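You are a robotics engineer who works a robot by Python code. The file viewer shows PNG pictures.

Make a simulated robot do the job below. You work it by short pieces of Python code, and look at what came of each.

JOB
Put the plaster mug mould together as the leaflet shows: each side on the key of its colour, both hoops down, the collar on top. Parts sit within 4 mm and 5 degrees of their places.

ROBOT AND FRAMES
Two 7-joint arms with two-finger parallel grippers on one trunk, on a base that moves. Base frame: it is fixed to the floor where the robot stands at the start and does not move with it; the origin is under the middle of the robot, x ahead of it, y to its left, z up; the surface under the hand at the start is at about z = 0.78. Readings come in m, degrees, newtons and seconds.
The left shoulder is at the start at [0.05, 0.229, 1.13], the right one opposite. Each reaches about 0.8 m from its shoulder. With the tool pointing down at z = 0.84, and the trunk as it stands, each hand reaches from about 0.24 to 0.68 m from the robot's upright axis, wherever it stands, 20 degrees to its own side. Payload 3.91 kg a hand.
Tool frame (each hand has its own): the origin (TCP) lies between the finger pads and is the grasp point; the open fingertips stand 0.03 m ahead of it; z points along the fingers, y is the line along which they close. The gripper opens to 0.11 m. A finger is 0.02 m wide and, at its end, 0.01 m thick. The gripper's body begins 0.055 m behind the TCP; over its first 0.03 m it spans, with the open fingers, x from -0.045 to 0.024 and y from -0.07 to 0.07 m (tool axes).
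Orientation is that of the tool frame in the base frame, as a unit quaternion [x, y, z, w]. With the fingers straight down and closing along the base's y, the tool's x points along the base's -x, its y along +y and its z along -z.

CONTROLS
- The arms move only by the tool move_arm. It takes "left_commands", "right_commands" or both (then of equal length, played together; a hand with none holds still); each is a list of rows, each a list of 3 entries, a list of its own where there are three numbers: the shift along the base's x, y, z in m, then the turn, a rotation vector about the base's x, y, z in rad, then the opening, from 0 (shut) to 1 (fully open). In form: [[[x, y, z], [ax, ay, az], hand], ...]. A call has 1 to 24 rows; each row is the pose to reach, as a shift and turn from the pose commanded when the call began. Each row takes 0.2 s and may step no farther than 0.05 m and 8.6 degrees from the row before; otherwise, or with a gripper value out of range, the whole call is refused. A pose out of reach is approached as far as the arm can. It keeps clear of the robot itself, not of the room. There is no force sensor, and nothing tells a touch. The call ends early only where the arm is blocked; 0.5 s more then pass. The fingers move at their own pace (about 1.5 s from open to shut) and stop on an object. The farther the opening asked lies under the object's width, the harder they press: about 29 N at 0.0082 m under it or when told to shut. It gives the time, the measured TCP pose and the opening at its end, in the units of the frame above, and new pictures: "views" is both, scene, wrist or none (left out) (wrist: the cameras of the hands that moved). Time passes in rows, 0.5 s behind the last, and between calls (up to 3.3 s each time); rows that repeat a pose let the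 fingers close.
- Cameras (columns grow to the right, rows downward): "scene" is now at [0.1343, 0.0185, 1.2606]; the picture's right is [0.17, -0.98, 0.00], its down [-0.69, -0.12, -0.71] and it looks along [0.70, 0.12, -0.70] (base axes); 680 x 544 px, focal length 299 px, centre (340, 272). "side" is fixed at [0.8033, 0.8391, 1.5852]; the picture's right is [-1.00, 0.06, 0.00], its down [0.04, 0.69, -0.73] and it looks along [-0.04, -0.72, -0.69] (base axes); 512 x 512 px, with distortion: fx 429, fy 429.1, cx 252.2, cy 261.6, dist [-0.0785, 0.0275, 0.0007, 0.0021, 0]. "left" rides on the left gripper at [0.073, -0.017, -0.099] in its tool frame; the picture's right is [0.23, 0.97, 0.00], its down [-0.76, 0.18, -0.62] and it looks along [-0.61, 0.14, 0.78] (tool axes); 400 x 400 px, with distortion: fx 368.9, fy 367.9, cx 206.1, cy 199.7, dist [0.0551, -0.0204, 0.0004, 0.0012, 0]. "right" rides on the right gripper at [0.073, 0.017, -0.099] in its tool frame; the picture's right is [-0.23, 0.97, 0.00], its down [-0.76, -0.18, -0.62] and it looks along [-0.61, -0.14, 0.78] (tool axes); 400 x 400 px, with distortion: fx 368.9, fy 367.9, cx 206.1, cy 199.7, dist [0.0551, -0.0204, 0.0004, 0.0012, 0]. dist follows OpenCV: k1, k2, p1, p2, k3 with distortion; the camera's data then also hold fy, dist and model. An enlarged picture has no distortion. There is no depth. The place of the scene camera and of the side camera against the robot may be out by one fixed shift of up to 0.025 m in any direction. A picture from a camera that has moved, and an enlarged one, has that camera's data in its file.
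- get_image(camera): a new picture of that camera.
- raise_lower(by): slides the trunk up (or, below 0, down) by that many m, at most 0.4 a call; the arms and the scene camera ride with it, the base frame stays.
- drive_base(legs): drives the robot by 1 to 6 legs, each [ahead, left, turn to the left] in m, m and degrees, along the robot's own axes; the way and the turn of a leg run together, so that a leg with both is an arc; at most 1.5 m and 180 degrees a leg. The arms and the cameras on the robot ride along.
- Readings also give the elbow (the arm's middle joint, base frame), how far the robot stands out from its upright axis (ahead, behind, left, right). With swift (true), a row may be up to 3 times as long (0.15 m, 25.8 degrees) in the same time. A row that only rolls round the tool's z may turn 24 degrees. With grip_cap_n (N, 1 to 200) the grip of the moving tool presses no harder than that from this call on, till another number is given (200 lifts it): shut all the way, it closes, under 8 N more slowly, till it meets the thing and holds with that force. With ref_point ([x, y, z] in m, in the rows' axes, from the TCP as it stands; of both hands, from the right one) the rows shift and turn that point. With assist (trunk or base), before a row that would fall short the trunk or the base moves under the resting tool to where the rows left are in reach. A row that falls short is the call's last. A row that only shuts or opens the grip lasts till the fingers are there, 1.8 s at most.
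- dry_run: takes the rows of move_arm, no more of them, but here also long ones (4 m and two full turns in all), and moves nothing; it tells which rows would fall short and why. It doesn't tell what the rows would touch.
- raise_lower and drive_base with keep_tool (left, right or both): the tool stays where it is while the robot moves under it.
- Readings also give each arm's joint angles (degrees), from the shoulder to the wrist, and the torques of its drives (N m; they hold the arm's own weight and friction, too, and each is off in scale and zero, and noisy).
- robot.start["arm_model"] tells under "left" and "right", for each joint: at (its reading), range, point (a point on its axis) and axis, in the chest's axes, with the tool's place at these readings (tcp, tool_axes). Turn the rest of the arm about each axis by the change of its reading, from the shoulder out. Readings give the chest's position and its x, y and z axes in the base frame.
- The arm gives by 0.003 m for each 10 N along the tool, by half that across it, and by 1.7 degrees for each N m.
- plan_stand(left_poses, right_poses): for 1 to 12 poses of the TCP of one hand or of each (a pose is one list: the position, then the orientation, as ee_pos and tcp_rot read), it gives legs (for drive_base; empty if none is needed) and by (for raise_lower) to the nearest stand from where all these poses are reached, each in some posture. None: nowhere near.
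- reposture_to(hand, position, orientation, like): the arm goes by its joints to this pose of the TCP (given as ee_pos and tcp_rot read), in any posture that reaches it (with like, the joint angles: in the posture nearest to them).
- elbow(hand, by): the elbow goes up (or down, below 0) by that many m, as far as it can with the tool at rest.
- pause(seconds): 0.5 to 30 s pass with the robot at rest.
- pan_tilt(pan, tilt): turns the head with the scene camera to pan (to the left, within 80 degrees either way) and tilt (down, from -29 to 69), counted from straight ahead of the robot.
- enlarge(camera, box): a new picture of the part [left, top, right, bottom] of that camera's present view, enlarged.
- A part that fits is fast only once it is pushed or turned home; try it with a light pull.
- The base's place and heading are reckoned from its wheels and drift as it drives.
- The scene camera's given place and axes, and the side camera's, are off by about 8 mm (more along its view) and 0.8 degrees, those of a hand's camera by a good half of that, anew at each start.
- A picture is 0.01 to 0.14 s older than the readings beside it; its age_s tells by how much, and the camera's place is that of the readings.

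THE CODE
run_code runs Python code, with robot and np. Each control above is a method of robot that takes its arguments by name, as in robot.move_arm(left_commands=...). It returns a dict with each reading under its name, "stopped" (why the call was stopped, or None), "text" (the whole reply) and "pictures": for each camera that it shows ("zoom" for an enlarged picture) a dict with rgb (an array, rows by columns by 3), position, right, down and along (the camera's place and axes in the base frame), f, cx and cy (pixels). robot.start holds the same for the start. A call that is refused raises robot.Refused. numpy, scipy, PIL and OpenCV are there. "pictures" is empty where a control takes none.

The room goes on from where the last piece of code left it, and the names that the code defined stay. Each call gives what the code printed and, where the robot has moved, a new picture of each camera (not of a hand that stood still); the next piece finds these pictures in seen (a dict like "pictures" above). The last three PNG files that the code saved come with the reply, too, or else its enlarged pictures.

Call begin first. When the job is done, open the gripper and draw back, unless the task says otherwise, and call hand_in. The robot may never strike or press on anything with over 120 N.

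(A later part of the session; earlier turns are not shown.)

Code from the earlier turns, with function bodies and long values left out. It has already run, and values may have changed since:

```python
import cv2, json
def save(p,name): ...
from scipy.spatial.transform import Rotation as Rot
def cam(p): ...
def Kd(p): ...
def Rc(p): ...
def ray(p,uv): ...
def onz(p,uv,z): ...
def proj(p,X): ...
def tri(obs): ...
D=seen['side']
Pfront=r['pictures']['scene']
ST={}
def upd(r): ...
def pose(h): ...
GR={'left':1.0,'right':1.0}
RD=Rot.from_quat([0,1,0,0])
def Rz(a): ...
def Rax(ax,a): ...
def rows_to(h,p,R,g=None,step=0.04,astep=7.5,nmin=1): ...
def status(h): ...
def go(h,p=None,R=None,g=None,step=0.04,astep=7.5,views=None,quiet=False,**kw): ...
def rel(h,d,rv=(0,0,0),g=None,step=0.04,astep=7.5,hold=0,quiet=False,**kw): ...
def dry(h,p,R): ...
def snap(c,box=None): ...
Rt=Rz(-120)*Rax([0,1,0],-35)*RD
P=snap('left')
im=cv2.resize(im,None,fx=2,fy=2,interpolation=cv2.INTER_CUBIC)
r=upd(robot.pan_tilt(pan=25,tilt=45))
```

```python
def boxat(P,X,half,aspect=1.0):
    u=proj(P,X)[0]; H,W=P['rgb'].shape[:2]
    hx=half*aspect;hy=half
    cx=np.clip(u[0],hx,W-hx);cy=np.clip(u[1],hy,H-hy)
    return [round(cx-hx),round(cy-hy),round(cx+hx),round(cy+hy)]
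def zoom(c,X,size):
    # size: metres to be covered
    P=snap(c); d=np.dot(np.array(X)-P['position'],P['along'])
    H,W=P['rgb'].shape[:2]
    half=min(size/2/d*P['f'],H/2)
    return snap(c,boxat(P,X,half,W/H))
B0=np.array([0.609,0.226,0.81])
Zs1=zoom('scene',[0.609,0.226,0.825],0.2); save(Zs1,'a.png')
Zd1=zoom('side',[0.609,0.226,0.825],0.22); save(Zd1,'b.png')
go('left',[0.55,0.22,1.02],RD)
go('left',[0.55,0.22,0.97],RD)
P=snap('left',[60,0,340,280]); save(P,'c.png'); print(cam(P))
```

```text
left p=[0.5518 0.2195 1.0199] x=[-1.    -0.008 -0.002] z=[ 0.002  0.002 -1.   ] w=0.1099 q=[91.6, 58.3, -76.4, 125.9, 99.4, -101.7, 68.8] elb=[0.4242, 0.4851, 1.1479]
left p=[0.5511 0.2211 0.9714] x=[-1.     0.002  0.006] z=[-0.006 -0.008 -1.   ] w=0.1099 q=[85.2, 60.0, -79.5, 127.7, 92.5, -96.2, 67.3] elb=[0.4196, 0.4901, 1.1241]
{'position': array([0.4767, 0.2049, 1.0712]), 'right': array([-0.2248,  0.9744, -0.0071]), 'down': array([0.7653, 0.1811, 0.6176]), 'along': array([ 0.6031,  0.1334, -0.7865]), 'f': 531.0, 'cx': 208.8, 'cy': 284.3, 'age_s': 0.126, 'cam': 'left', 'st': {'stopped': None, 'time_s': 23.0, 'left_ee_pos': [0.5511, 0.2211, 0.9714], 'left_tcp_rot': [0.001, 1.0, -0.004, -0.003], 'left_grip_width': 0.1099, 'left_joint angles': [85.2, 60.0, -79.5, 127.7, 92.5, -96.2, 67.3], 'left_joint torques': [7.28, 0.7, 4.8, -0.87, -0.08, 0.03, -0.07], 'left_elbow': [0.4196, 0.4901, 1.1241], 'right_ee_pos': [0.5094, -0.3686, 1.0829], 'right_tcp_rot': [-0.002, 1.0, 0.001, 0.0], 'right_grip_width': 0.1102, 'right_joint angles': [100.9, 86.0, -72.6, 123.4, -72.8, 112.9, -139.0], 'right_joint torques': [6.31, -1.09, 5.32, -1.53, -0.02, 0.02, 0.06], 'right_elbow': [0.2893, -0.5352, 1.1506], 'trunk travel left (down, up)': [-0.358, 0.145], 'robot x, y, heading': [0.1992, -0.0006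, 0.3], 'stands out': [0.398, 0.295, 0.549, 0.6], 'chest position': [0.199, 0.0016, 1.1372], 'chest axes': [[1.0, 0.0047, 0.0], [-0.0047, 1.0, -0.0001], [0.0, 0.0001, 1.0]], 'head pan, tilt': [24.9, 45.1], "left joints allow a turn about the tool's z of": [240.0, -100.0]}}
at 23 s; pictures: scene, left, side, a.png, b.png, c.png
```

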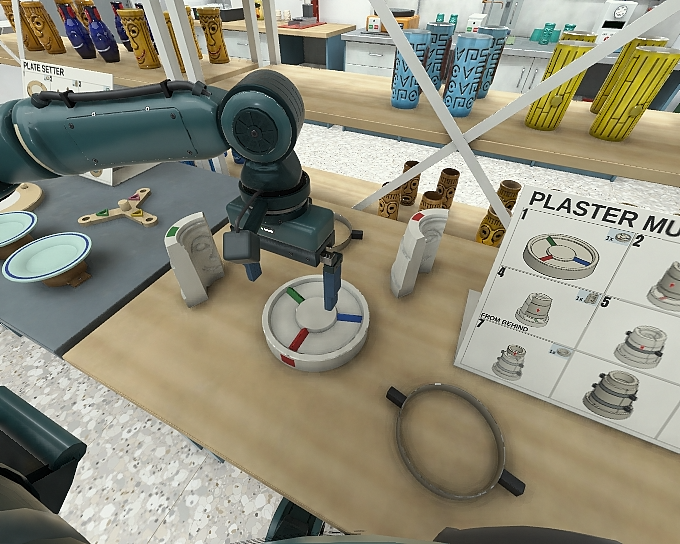

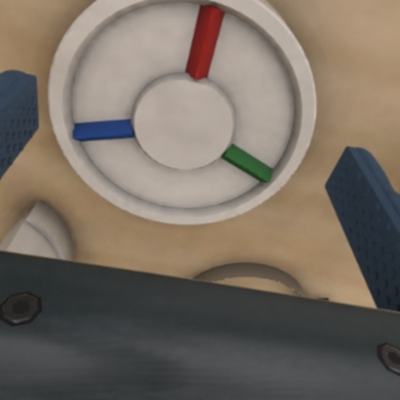

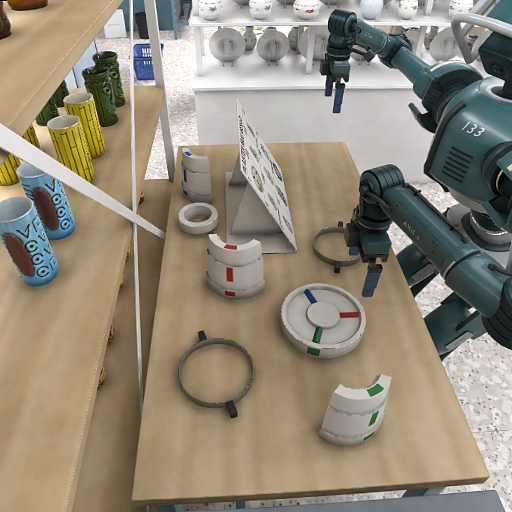

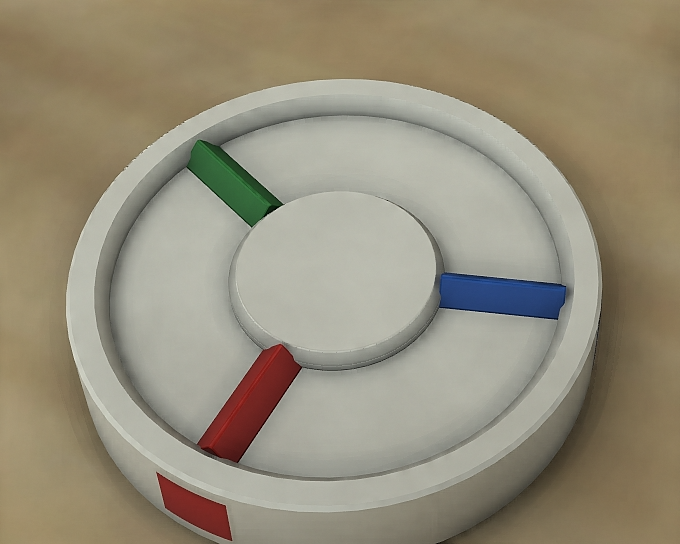

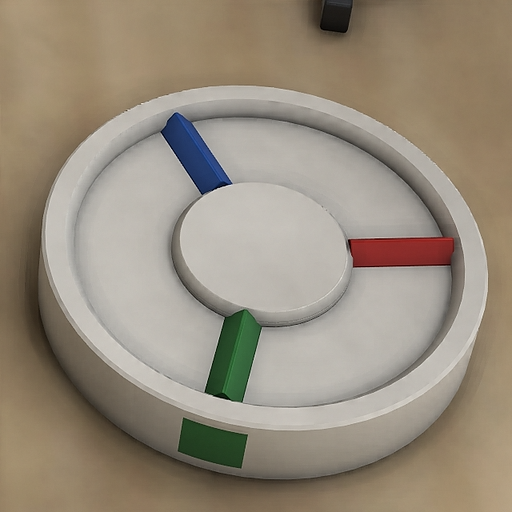

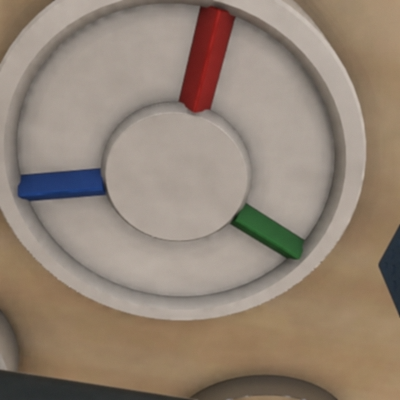

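```python
CAL=[]
def viewpose(target,R,dist,h='left'):
    s=1 if h=='left' else -1
    c=np.array([0.073,-0.017*s,-0.099]); v=np.array([-0.61,0.14*s,0.78])-0.17*np.array([-0.76,0.18*s,-0.62]); v/=np.linalg.norm(v)
    return np.array(target)-R.apply(c+v*dist)
def settle(h,t=0.5):
    return upd(robot.pause(seconds=t))
plan=[(0,0,0.33),(-45,0,0.34),(-90,0,0.34),(-130,0,0.34),(-90,20,0.34),(-40,25,0.33),(0,25,0.33),(40,15,0.34),(70,0,0.34),(30,-15,0.36)]
ims=[]
for yaw,tilt,dist in plan:
    R=Rz(yaw)*Rax([0,1,0],tilt)*RD
    p=viewpose(B0,R,dist)
    t=dry('left',p,R)
    print(yaw,tilt,p,t[:100])
    if 'every row' not in t: continue
    go('left',p,R,quiet=True); settle('left')
    P=snap('left'); CAL.append(P); ims.append(P['rgb'])
    print(status('left'))
while len(ims)%4: ims.append(ims[0]*0)
save(np.vstack([np.hstack(ims[i:i+4]) for i in range(0,len(ims),4)]),'a.png')
```

```text
0 0 [0.5254 0.2074 0.9993] every row is in reach
left p=[0.5237 0.2063 0.9985] x=[-1.     0.004 -0.004] z=[ 0.004  0.006 -1.   ] w=0.1099 q=[88.5, 58.7, -76.7, 132.8, 97.4, -99.5, 74.1] elb=[0.4227, 0.484, 1.1368]
-45 0 [0.5326 0.2745 1.008 ] every row is in reach
left p=[0.5323 0.2747 1.0084] x=[-0.707  0.707  0.001] z=[ 0.001  0.002 -1.   ] w=0.1099 q=[86.5, 71.0, -73.4, 130.0, 97.7, -101.0, 14.3] elb=[0.3694, 0.5175, 1.1369]
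-90 0 [0.5893 0.3143 1.008 ] every row is in reach
left p=[0.5901 0.3128 1.0081] x=[0.    1.    0.001] z=[-0.001  0.001 -1.   ] w=0.1099 q=[84.0, 69.0, -71.7, 116.1, 93.7, -102.5, -43.1] elb=[0.3754, 0.5142, 1.1316]
-130 0 [0.6507 0.3063 1.008 ] every row is in reach
left p=[0.6499 0.3081 1.0069] x=[ 0.641  0.768 -0.002] z=[-0.002 -0.001 -1.   ] w=0.1099 q=[84.7, 59.7, -73.2, 102.4, 90.0, -102.6, -87.8] elb=[0.4199, 0.4919, 1.1311]
-90 20 [0.5893 0.2412 1.0263] every row is in reach
left p=[0.59   0.241  1.0267] x=[-0.002  0.94   0.341] z=[ 0.001  0.341 -0.94 ] w=0.1099 q=[103.1, 48.0, -93.0, 117.2, 93.3, -110.6, -22.6] elb=[0.4627, 0.4484, 1.1884]
-40 25 [0.6003 0.209  1.0169] every row is in reach
left p=[0.5983 0.2076 1.0173] x=[-0.692  0.584  0.425] z=[-0.326  0.273 -0.905] w=0.1099 q=[113.1, 36.2, -111.8, 100.3, 115.1, -103.4, 18.6] elb=[0.4902, 0.3983, 1.2383]
0 25 [0.6133 0.2074 1.0169] every row is in reach
left p=[0.613  0.209  1.0152] x=[-0.906  0.004  0.424] z=[-0.424  0.001 -0.906] w=0.1099 q=[112.0, 40.0, -113.1, 92.9, 125.0, -98.0, 47.6] elb=[0.481, 0.4175, 1.2289]
40 15 [0.5956 0.189  1.0241] every row is in reach
left p=[0.5955 0.189  1.0244] x=[-0.739 -0.622  0.257] z=[-0.193 -0.17  -0.966] w=0.1099 q=[120.9, 48.0, -116.9, 108.0, 123.6, -80.4, 91.0] elb=[0.4408, 0.4499, 1.2476]
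70 0 [0.5973 0.1363 1.008 ] every row is in reach
left p=[0.5982 0.1352 1.0093] x=[-0.345 -0.938 -0.003] z=[ 0.     0.003 -1.   ] w=0.1099 q=[126.4, 34.0, -122.5, 113.8, 114.4, -70.3, 136.4] elb=[0.4692, 0.3882, 1.2931]
30 -15 [0.4898 0.1319 0.9929] every row is in reach
left p=[0.4897 0.1326 0.992 ] x=[-0.835 -0.488 -0.255] z=[ 0.22   0.129 -0.967] w=0.1099 q=[132.5, 30.0, -120.1, 142.0, 97.6, -68.7, 132.2] elb=[0.4576, 0.3708, 1.3249]
at 44 s; pictures: scene, left, side, a.png
```

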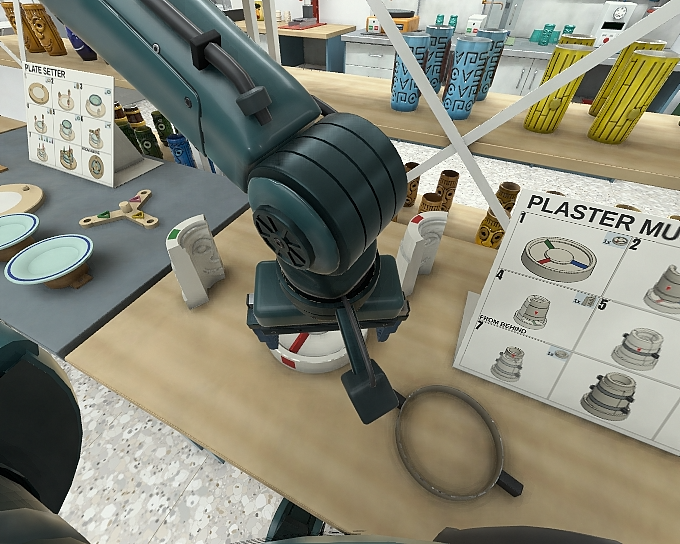

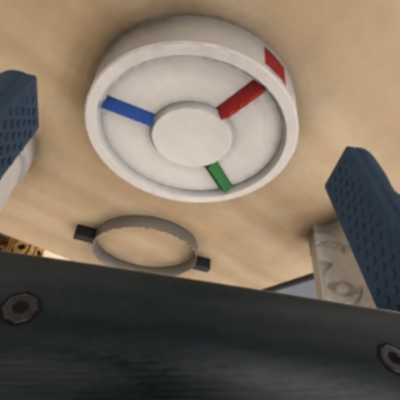

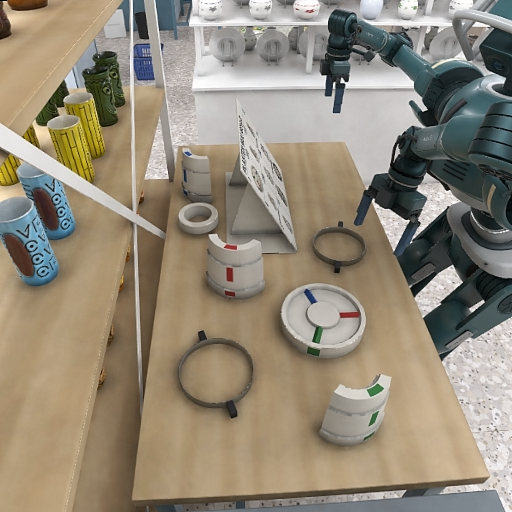

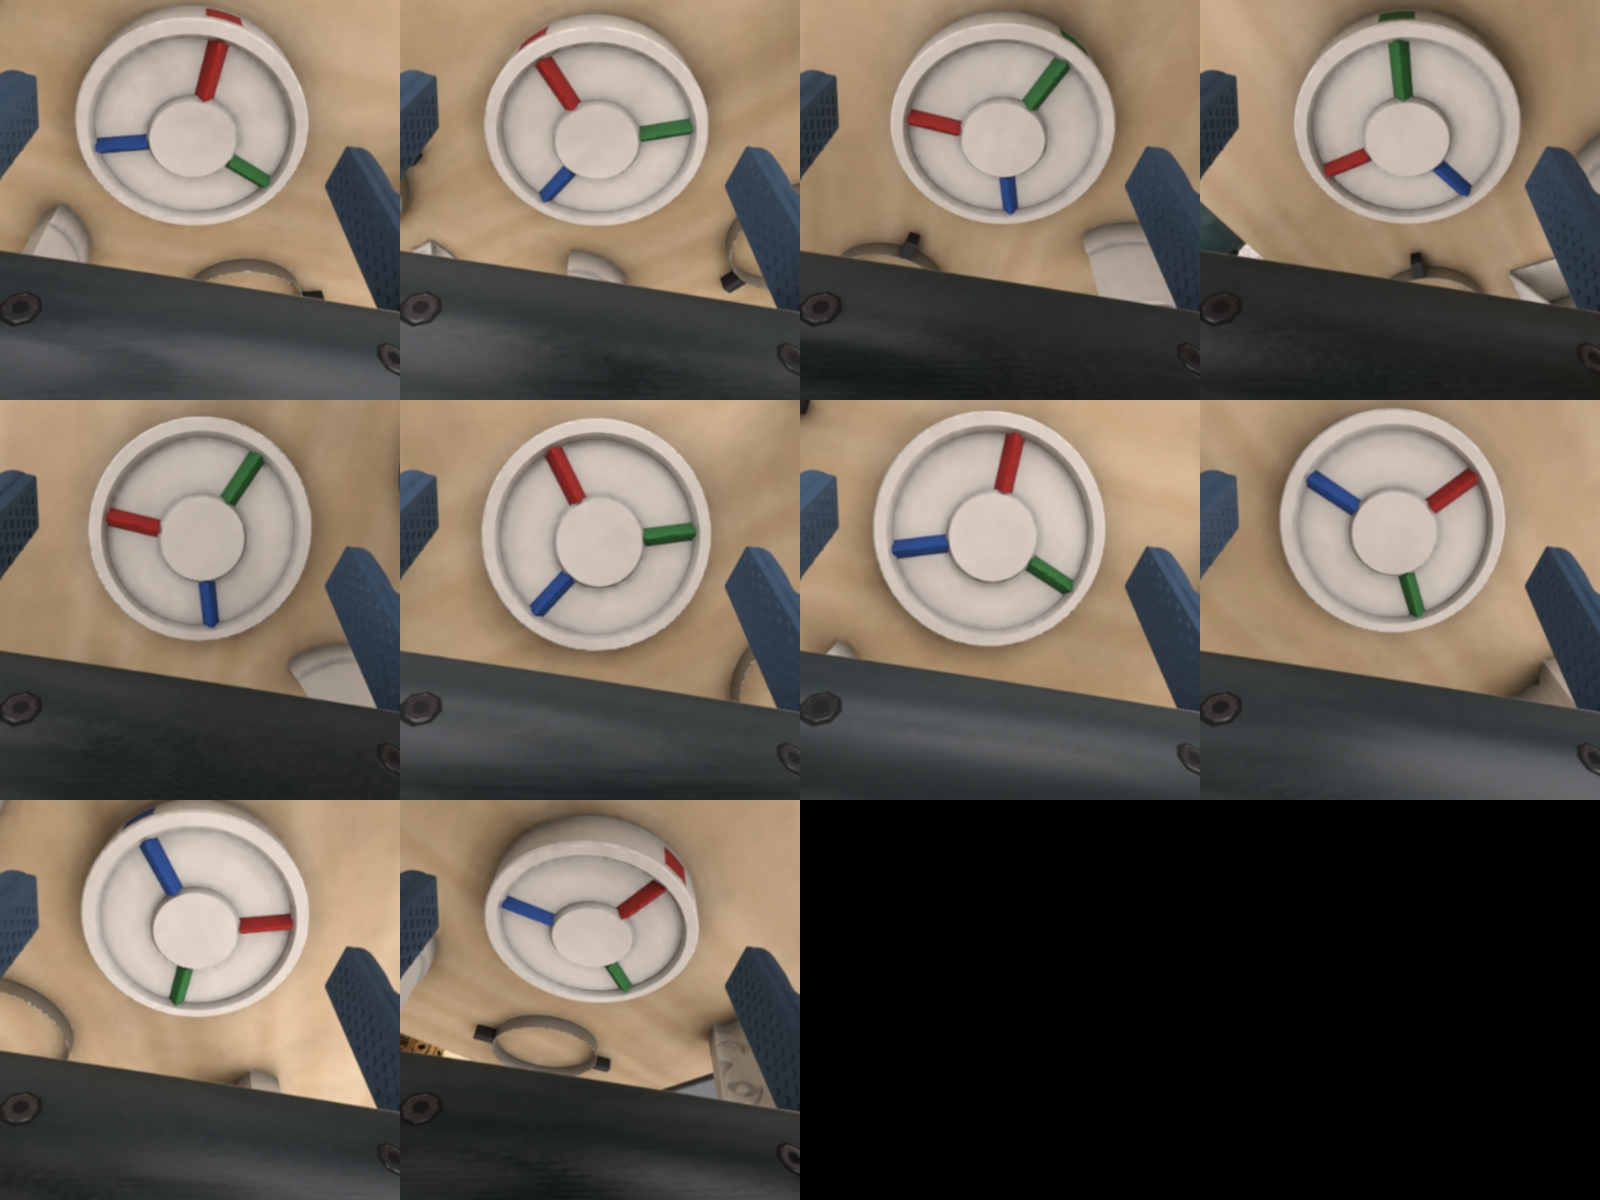

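```python
from scipy.optimize import least_squares
from scipy import ndimage as ndi
from scipy.spatial import ConvexHull
def iso_contour(F,level,seed,up=4):
    # sub-pixel outer contour of region F>level holding seed
    Fu=cv2.resize(F.astype(np.float32),None,fx=up,fy=up,interpolation=cv2.INTER_LINEAR)
    m=ndi.binary_fill_holes(Fu>level)
    lab,n=ndi.label(m); l=lab[int(seed[1]*up),int(seed[0]*up)]
    if l==0: return None
    c=max(cv2.findContours((lab==l).astype(np.uint8),cv2.RETR_EXTERNAL,cv2.CHAIN_APPROX_NONE)[0],key=len)[:,0,:].astype(float)
    return (c+0.5)/up-0.5
def colmask(rgb,c):
    f=rgb.astype(float); s=f.sum(2)+1e-6; r,g,b=f[...,0],f[...,1],f[...,2]
    if c=='r': return (r-np.maximum(g,b))/(r+1e-6)>0.45
    if c=='g': return (g-np.maximum(r,b))/(g+1e-6)>0.17
    if c=='b': return ((b-np.maximum(r,g))/(b+1e-6)>0.28)
def blob(P,c,near,minarea=15):
    m=colmask(P['rgb'],c)&(P['rgb'].max(2)>25); lab,n=ndi.label(m)
    best=None
    for i in range(1,n+1):
        yy,xx=np.nonzero(lab==i)
        if len(xx)<minarea: continue
        ce=np.array([xx.mean(),yy.mean()]); d=np.linalg.norm(ce-near)
        if best is None or d<best[0]: best=(d,ce,len(xx))
    return best
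def radial_edges(P,ctr,pts,w=8):
    # strongest change of saturation along the lines from ctr through pts
    f=P['rgb'].astype(float); F=(f[...,0]-f[...,2])/(f.sum(2)+1e-6)
    out=[]
    for u in pts:
        n=u-ctr;n/=np.linalg.norm(n); s=np.arange(-w,w+.01,0.25); q=u+s[:,None]*n
        if q.min()<1 or q[:,0].max()>F.shape[1]-2 or q[:,1].max()>F.shape[0]-2: continue
        v=ndi.map_coordinates(F,[q[:,1],q[:,0]],order=1); g=ndi.gaussian_filter1d(v,4,order=1,mode='nearest')
        i=np.argmax(g)
        if 3<i<len(s)-4 and g[i]>0.0015: out.append(q[i])
    return np.array(out)
def circ(c,r,z,n=120,a0=0,a1=360):
    a=np.radians(np.linspace(a0,a1,n)); return np.c_[c[0]+r*np.cos(a),c[1]+r*np.sin(a),np.full(n,z)]
def hull_sd(pts,u):
    E=ConvexHull(pts).equations
    return (u@E[:,:2].T+E[:,2]).max(1)
def corr(P,x):
    # x: shift (camera axes), turn (camera axes)
    Q=dict(P); R0=Rc(P); R1=R0@Rot.from_rotvec(x[3:6]).as_matrix()
    Q['position']=np.array(P['position'])+R0@x[:3]; Q['right'],Q['down'],Q['along']=R1.T
    return Q
KA={'r':180.,'g':60.,'b':300.}
OB=[]
for P in CAL:
    ks={c:blob(P,c,proj(P,[B0[0]+0.055*np.cos(np.radians(a)),B0[1]+0.055*np.sin(np.radians(a)),0.805])[0])[1] for c,a in KA.items()}
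    OB.append({'k':ks})
def res1(x):
    out=[]
    for P,o in zip(CAL,OB):
        Q=corr(P,x[:6])
        for c,a in KA.items():
            a=np.radians(a+x[9]); out+=list(proj(Q,[x[6]+x[10]*np.cos(a),x[7]+x[10]*np.sin(a),x[8]])[0]-o['k'][c])
    return np.r_[out,x[:3]/0.004,x[3:6]/0.008]
s=least_squares(res1,np.r_[np.zeros(6),0.609,0.226,0.805,0,0.055],x_scale=np.r_[[0.001]*9,1,0.001],loss='soft_l1')
print(s.x,np.std(s.fun)); x1=s.x.copy()
print(s.fun[:60].reshape(10,6).round(1))
```

```text
[ 0.006   0.0103  0.0006  0.0134  0.0007 -0.003   0.6074  0.2244  0.8131 -0.4284  0.0602] 4.932323575736806
[[-0.  -4.  -7.3  1.4  8.9  7.2]
 [-1.9 -3.  -3.4  5.3 11.1  0.1]
 [-3.2 -0.3  0.8  6.1  6.4 -5.9]
 [-2.4  0.5  4.3  1.8  0.4 -9.1]
 [-4.5 -2.5 -0.1  5.2  5.7 -8.3]
 [-1.5 -3.1 -3.8  5.1 10.5  0.5]
 [ 0.9 -4.2 -5.3  0.7  9.   6.4]
 [ 1.1 -2.3 -6.3 -2.5  0.7 10.9]
 [ 1.4  0.3 -4.1 -4.  -5.9 10.9]
 [ 2.4 -1.9 -6.8 -1.5  3.5  9. ]]
at 44 s; pictures: none, as the robot has not moved
```

```python
def res1(x):
    out=[]
    for P,o in zip(CAL,OB):
        Q=corr(P,x[:6])
        for j,(c,a) in enumerate(KA.items()):
            a=np.radians(a+x[10+j]); out+=list(proj(Q,[x[6]+x[9]*np.cos(a),x[7]+x[9]*np.sin(a),x[8]])[0]-o['k'][c])
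    return np.r_[out,x[:3]/0.004,x[3:6]/0.008]
s=least_squares(res1,np.r_[np.zeros(6),0.609,0.226,0.805,0.055,0,0,0],x_scale=np.r_[[0.001]*10,1,1,1],loss='soft_l1')
print(s.x,np.std(s.fun)); x1=s.x.copy()
print(s.fun[:60].reshape(10,6).round(1))
def hullpts(Q,c,R,z0,z1):
    u=proj(Q,np.r_[circ(c,R,z0),circ(c,R,z1)]); h=ConvexHull(u); return u[h.vertices]
y=np.r_[x1,0.097,0.782,0.82]
for it,w in enumerate((14,6,4)):
    for P,o in zip(CAL,OB):
        Q=corr(P,y[:6]); hp=hullpts(Q,y[6:8],y[13],y[14],y[15]); o['e']=radial_edges(P,hp.mean(0),hp,w)
    def res2(x):
        out=[res1(x[:13])]
        for P,o in zip(CAL,OB):
            Q=corr(P,x[:6]); out.append(0.3*hull_sd(hullpts(Q,x[6:8],x[13],x[14],x[15]),o['e']))
        return np.concatenate(out)
    s=least_squares(res2,y,x_scale=np.r_[[0.001]*10,1,1,1,[0.001]*3],loss='soft_l1',f_scale=0.5); y=s.x
    print(y,np.std(s.fun[:60]),np.std(s.fun[66:])/0.3)
print(s.fun[:60].reshape(10,6).round(1))
def draw(P,curves,scale=2,pts=None,img=None):
    im=cv2.resize(P['rgb'],None,fx=scale,fy=scale,interpolation=cv2.INTER_CUBIC) if img is None else img
    cols=[(255,0,255),(0,255,255),(255,255,0),(0,255,0),(255,128,0),(0,128,255)]
    for i,c in enumerate(curves):
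        u=(proj(P,c)+0.5)*scale-0.5
        u=np.clip(u,-5000,5000)
        cv2.polylines(im,[np.round(u*16).astype(np.int32)],False,cols[i%6],1,cv2.LINE_AA,4)
    if pts is not None:
        for u in pts: cv2.circle(im,tuple(np.round(((u+0.5)*scale-0.5)).astype(int)),1,(255,0,0),-1)
    return im
ims=[draw(corr(CAL[i],y[:6]),[circ(y[6:8],y[13],y[14]),circ(y[6:8],y[13],y[15])],2,OB[i]['e'])[:520,100:700] for i in (0,3,6,9)]
save(np.vstack([np.hstack(ims[:2]),np.hstack(ims[2:])]),'a.png')
```

```text
[  0.0045   0.0049   0.0002   0.0006   0.0021  -0.0012   0.612    0.2227   0.8117   0.0628  -1.6323   8.5101 -11.918 ] 0.6614516287093307
[[-0.  -0.3 -0.7  0.   0.5  0.5]
 [ 0.3  0.4  0.9  0.7  1.5  0.1]
 [ 0.2  1.3  0.2  0.5 -0.2 -0.2]
 [ 0.8  0.2 -0.6 -1.  -0.7 -0.1]
 [-1.2 -0.4 -1.2 -0.3 -1.2 -0.2]
 [ 0.3  1.   0.3  0.7 -0.3  1.2]
 [ 0.7 -0.2  1.2 -0.4  0.6 -0.5]
 [-0.3 -0.2 -0.1 -0.2 -0.5 -0.7]
 [-0.1  0.7  0.5 -0.4 -0.3 -0.1]
 [ 1.4 -0.4 -0.9 -1.2 -0.4  0.2]]
[  0.0043   0.0053  -0.0008   0.0014   0.0029   0.0003   0.6121   0.2226   0.8116   0.063   -1.7741   8.538  -11.9864   0.0992   0.7823   0.8172] 0.6643287704142512 1.6352878208831392
[  0.0044   0.0054  -0.001    0.0016   0.0023   0.001    0.6121   0.2226   0.8115   0.0631  -1.8267   8.4756 -12.0219   0.0993   0.7817   0.8171] 0.6663572102161471 0.6435785251068327
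[  0.0044   0.0054  -0.001    0.0018   0.0022   0.001    0.6121   0.2226   0.8115   0.0631  -1.8257   8.468  -12.0198   0.0993   0.7816   0.8171] 0.6654177668767081 0.5697258681939873
[[-0.  -0.3 -0.7 -0.   0.3  0.6]
 [ 0.3  0.4  0.8  0.7  1.4  0.2]
 [ 0.1  1.3  0.1  0.5 -0.3 -0.1]
 [ 0.7  0.3 -0.7 -1.  -0.7 -0.1]
 [-1.2 -0.3 -1.3 -0.2 -1.2 -0. ]
 [ 0.2  1.1  0.1  0.7 -0.4  1.3]
 [ 0.7 -0.1  1.2 -0.4  0.4 -0.4]
 [-0.4 -0.1 -0.1 -0.2 -0.7 -0.6]
 [-0.2  0.7  0.4 -0.4 -0.4 -0.2]
 [ 1.4 -0.5 -0.9 -1.2 -0.6  0.1]]
at 44 s; pictures: a.png
```

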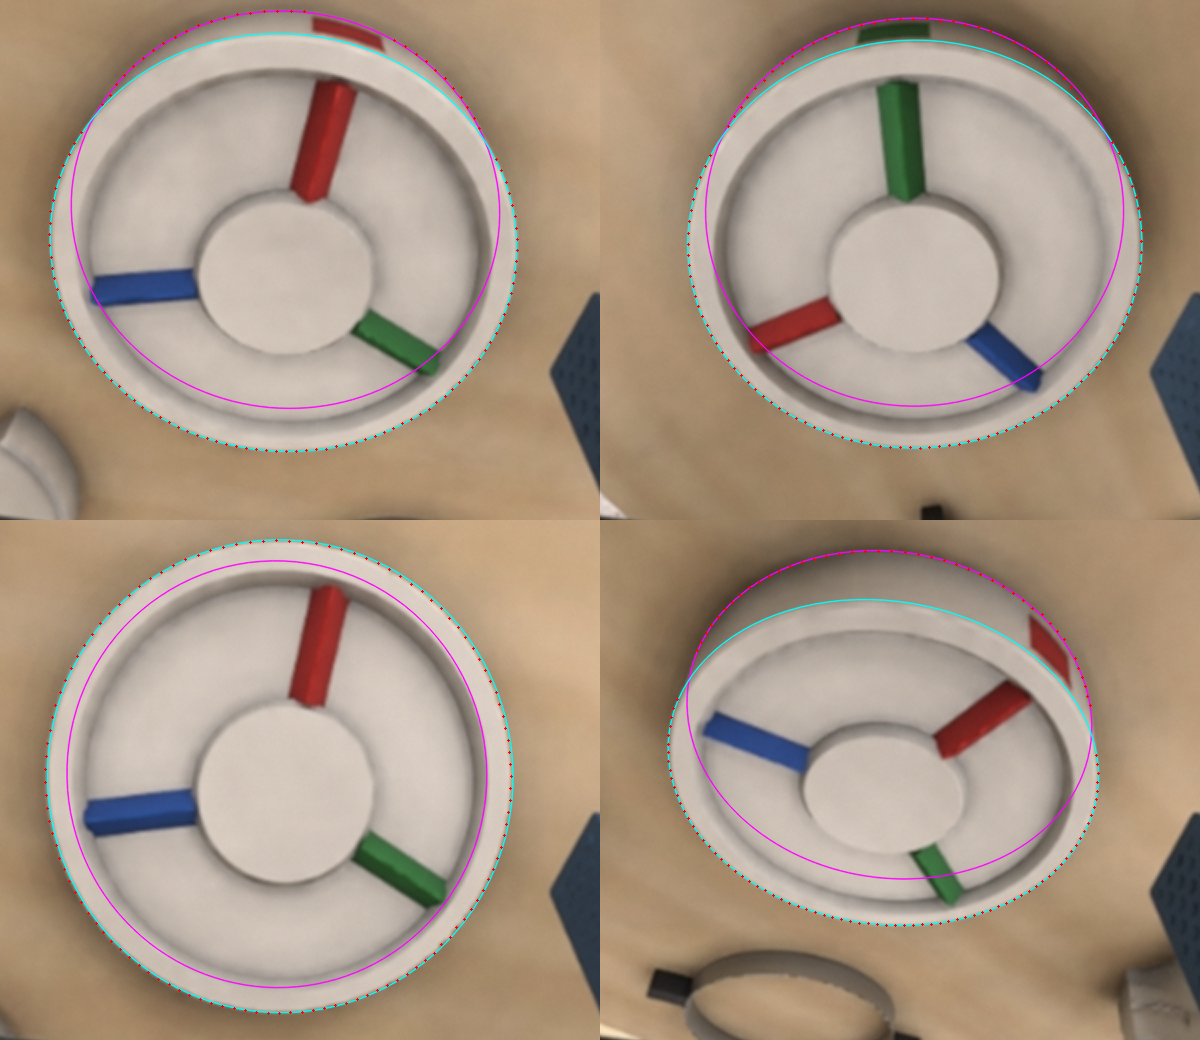

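```python
HE={'left':y[:6].copy(),'right':np.zeros(6)}
BC=y[6:8].copy(); ZT=0.7816
def C(P):
    c=P['cam']
    if c in HE: return corr(P,HE[c])
    return P
RED0=np.array([0.812,0.095,0.90])
REDV=[]
go('left',[0.58,0.2,1.08],RD)
r=upd(robot.elbow(hand='left',by=-0.1)); print(status('left'))
ims=[]
for yaw,tilt,dist in [(0,0,0.27),(-45,10,0.27),(-85,0,0.29),(25,5,0.28)]:
    R=Rz(yaw)*Rax([0,1,0],tilt)*RD
    p=viewpose(RED0,R,dist)
    t=dry('left',p,R)
    print(yaw,tilt,p,t[:200])
    if 'every row' not in t or p[1]<0.04: continue
    go('left',p,R,quiet=True); settle('left')
    P=snap('left'); REDV.append(P); ims.append(P['rgb'])
    P=snap('left',[70,0,340,270]); REDV.append(P); ims.append(P['rgb'])
    print(status('left'))
while len(ims)%4: ims.append(ims[0]*0)
save(np.vstack([np.hstack(ims[i:i+4]) for i in range(0,len(ims),4)]),'a.png')
```

```text
left p=[0.5806 0.199  1.0795] x=[-1.    -0.002 -0.006] z=[ 0.006  0.002 -1.   ] w=0.1099 q=[132.6, 48.3, -116.0, 116.0, 117.3, -85.3, 60.0] elb=[0.4132, 0.4493, 1.2865]
left p=[0.5806 0.2001 1.0798] x=[-1.    -0.002 -0.006] z=[ 0.006  0.002 -1.   ] w=0.1099 q=[99.7, 50.7, -76.4, 116.0, 105.0, -105.9, 67.9] elb=[0.4514, 0.4603, 1.179]
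0 0 [0.7569 0.0829 1.0369] every row is in reach
left p=[0.7575 0.0841 1.038 ] x=[-1.    -0.002 -0.   ] z=[-0.     0.002 -1.   ] w=0.1099 q=[95.3, 15.4, -82.7, 64.8, 90.9, -100.1, 49.6] elb=[0.5496, 0.2954, 1.1769]
-45 10 [0.7819 0.108  1.0444] every row is in reach
left p=[0.782  0.1056 1.0437] x=[-0.695  0.698  0.171] z=[-0.124  0.118 -0.985] w=0.1099 q=[97.6, 6.0, -85.8, 42.7, 90.1, -108.7, -8.6] elb=[0.5551, 0.2447, 1.1867]
-85 0 [0.7921 0.1581 1.0544] every row is in reach
left p=[0.7891 0.1588 1.0545] x=[-0.088  0.996  0.009] z=[-0.003  0.008 -1.   ] w=0.1099 q=[97.8, 19.6, -83.5, 56.0, 90.7, -102.0, -48.5] elb=[0.5463, 0.3198, 1.1858]
25 5 [0.7751 0.0632 1.0503] every row is in reach
left p=[0.7765 0.0617 1.0521] x=[-0.905 -0.417  0.083] z=[-0.077 -0.031 -0.997] w=0.1099 q=[98.5, 6.2, -84.9, 46.5, 96.4, -102.3, 66.4] elb=[0.5553, 0.2452, 1.1882]
at 58 s; pictures: scene, left, side, a.png
```

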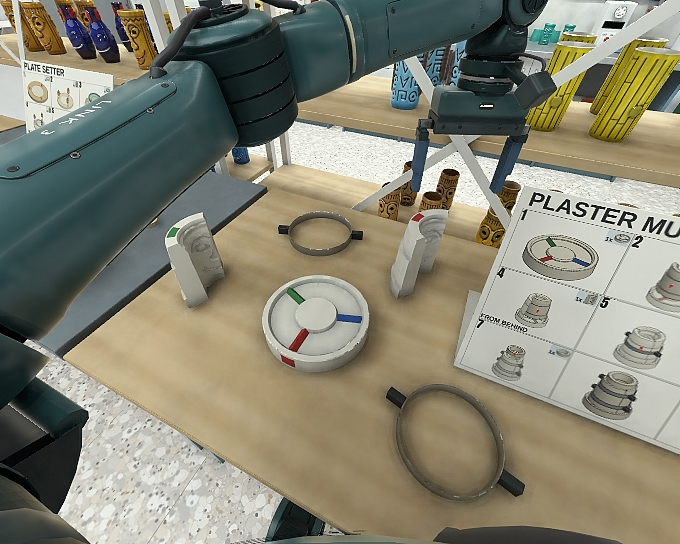

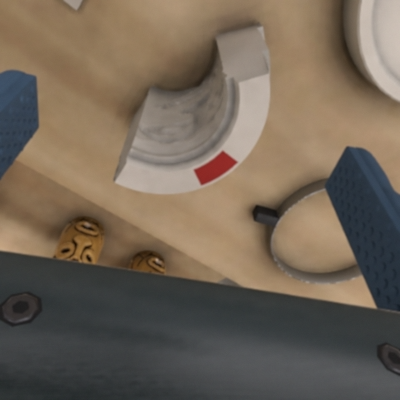

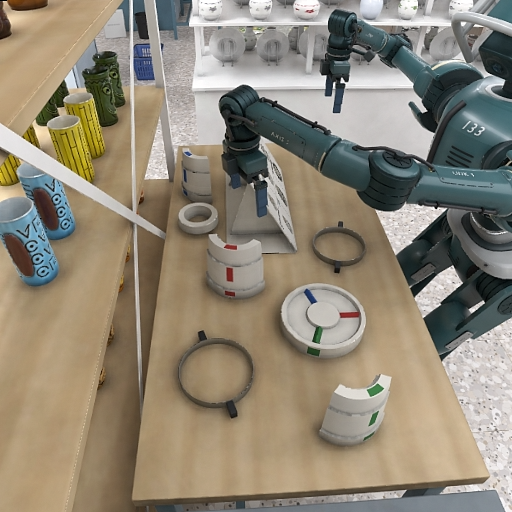

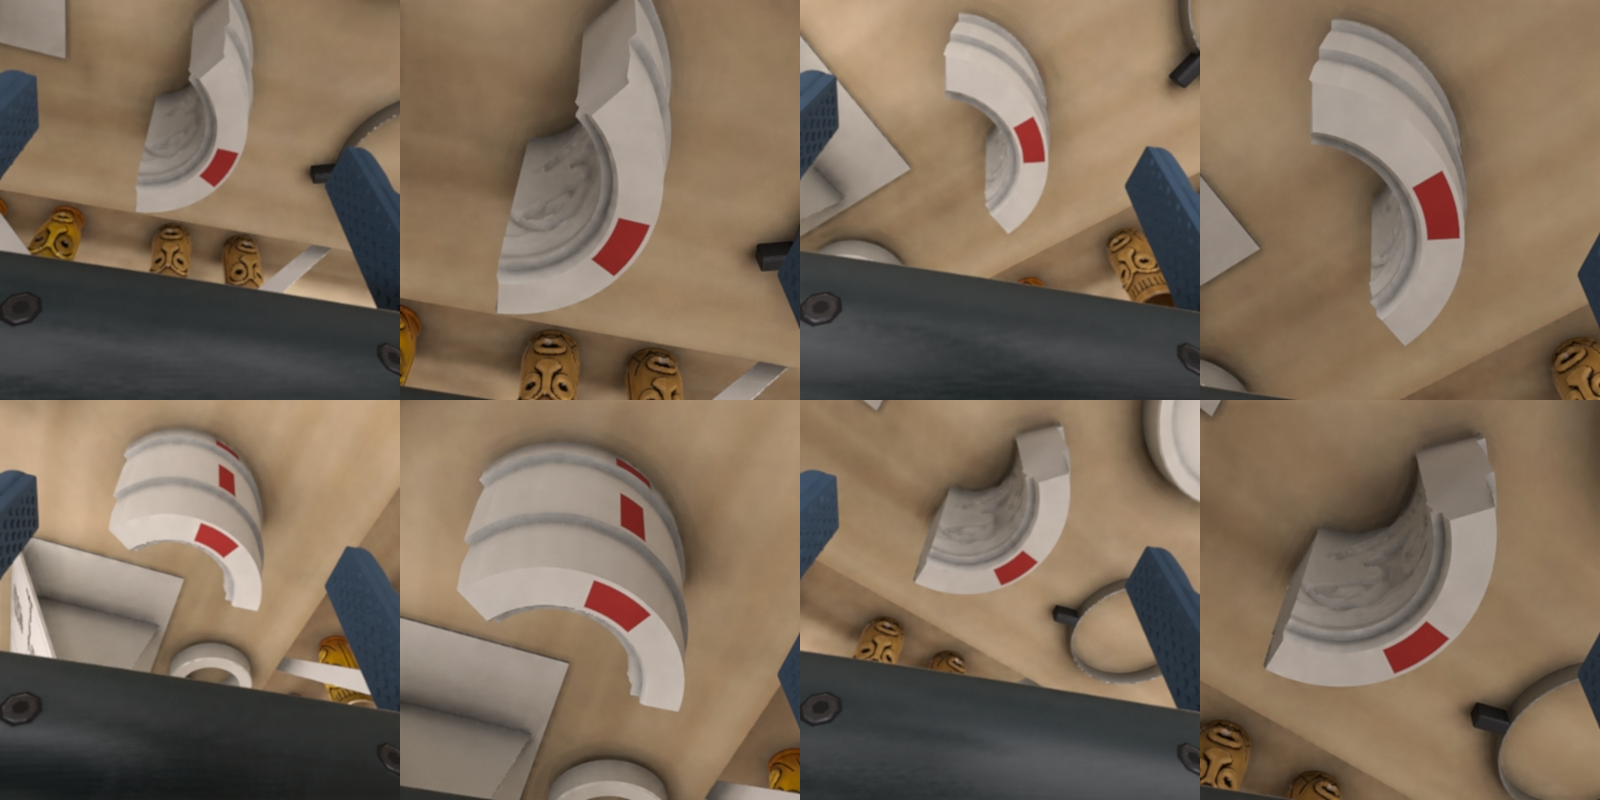

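```python
Zs_red=zoom('scene',[0.812,0.10,0.875],0.2); Zd_red=zoom('side',[0.812,0.10,0.875],0.21)
Zs_base=zoom('scene',[0.609,0.226,0.815],0.22); Zd_base=zoom('side',[0.609,0.226,0.815],0.24)
Zs_grn=zoom('scene',[0.585,0.475,0.875],0.2); Zd_grn=zoom('side',[0.585,0.475,0.875],0.21)
Fs=snap('scene');Fd=snap('side')
Zd_blue=zoom('side',[0.915,-0.32,0.875],0.26)
Zd_col=zoom('side',[0.905,-0.18,0.81],0.26)
def hs(ims):
    H=max(i.shape[0] for i in ims)
    return np.hstack([np.pad(i,((0,H-i.shape[0]),(0,0),(0,0))) for i in ims])
def vs(ims):
    W=max(i.shape[1] for i in ims)
    return np.vstack([np.pad(i,((0,0),(0,W-i.shape[1]),(0,0))) for i in ims])
save(vs([hs([Zs_red['rgb'],Zd_red['rgb']]),hs([Zs_grn['rgb'],Zd_grn['rgb']])]),'b.png')
save(hs([Zd_blue['rgb'],Zd_col['rgb']]),'c.png')
GRN0=np.array([0.585,0.472,0.90]);GRNV=[];ims=[]
go('left',[0.62,0.3,1.08],RD)
for yaw,tilt,dist in [(0,0,0.27),(50,5,0.28),(-45,10,0.28),(-90,0,0.29)]:
    R=Rz(yaw)*Rax([0,1,0],tilt)*RD
    p=viewpose(GRN0,R,dist)
    t=dry('left',p,R)
    print(yaw,tilt,p,t[:200])
    if 'every row' not in t: continue
    go('left',p,R,quiet=True); settle('left')
    P=snap('left'); GRNV.append(P); ims.append(P['rgb'])
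    P=snap('left',[70,0,340,270]); GRNV.append(P); ims.append(P['rgb'])
    print(status('left'))
while len(ims)%4: ims.append(ims[0]*0)
save(np.vstack([np.hstack(ims[i:i+4]) for i in range(0,len(ims),4)]),'a.png')
```

```text
left p=[0.6194 0.2993 1.0788] x=[-1.     0.002  0.002] z=[-0.002 -0.002 -1.   ] w=0.1099 q=[98.2, 61.3, -77.1, 106.2, 99.9, -108.0, 46.6] elb=[0.4071, 0.4944, 1.1706]
0 0 [0.5299 0.4599 1.0369] every row is in reach
left p=[0.5316 0.4615 1.0349] x=[-1.     0.002  0.004] z=[-0.004  0.    -1.   ] w=0.1099 q=[91.0, 92.5, -75.7, 111.7, 95.8, -104.4, 19.7] elb=[0.2517, 0.5416, 1.1483]
50 5 [0.565  0.4276 1.0503] every row is in reach
left p=[0.5639 0.4284 1.0519] x=[-0.636 -0.768  0.081] z=[-0.053 -0.06  -0.997] w=0.1099 q=[90.2, 82.8, -72.2, 105.8, 99.7, -108.7, 75.2] elb=[0.3028, 0.5346, 1.1491]
-45 10 [0.5519 0.4864 1.0538] every row is in reach
left p=[0.553  0.4863 1.0539] x=[-0.695  0.698  0.172] z=[-0.122  0.122 -0.985] w=0.1099 q=[95.7, 84.2, -78.9, 102.5, 89.5, -115.1, -28.1] elb=[0.2932, 0.5361, 1.1533]
-90 0 [0.5707 0.5366 1.0544] every row is in reach
left p=[0.5703 0.5377 1.0541] x=[0.    1.    0.003] z=[ 0.     0.003 -1.   ] w=0.1099 q=[93.5, 86.7, -76.1, 91.1, 90.4, -107.4, -85.8] elb=[0.282, 0.5404, 1.1565]
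at 71 s; pictures: scene, left, side, b.png, c.png, a.png
```

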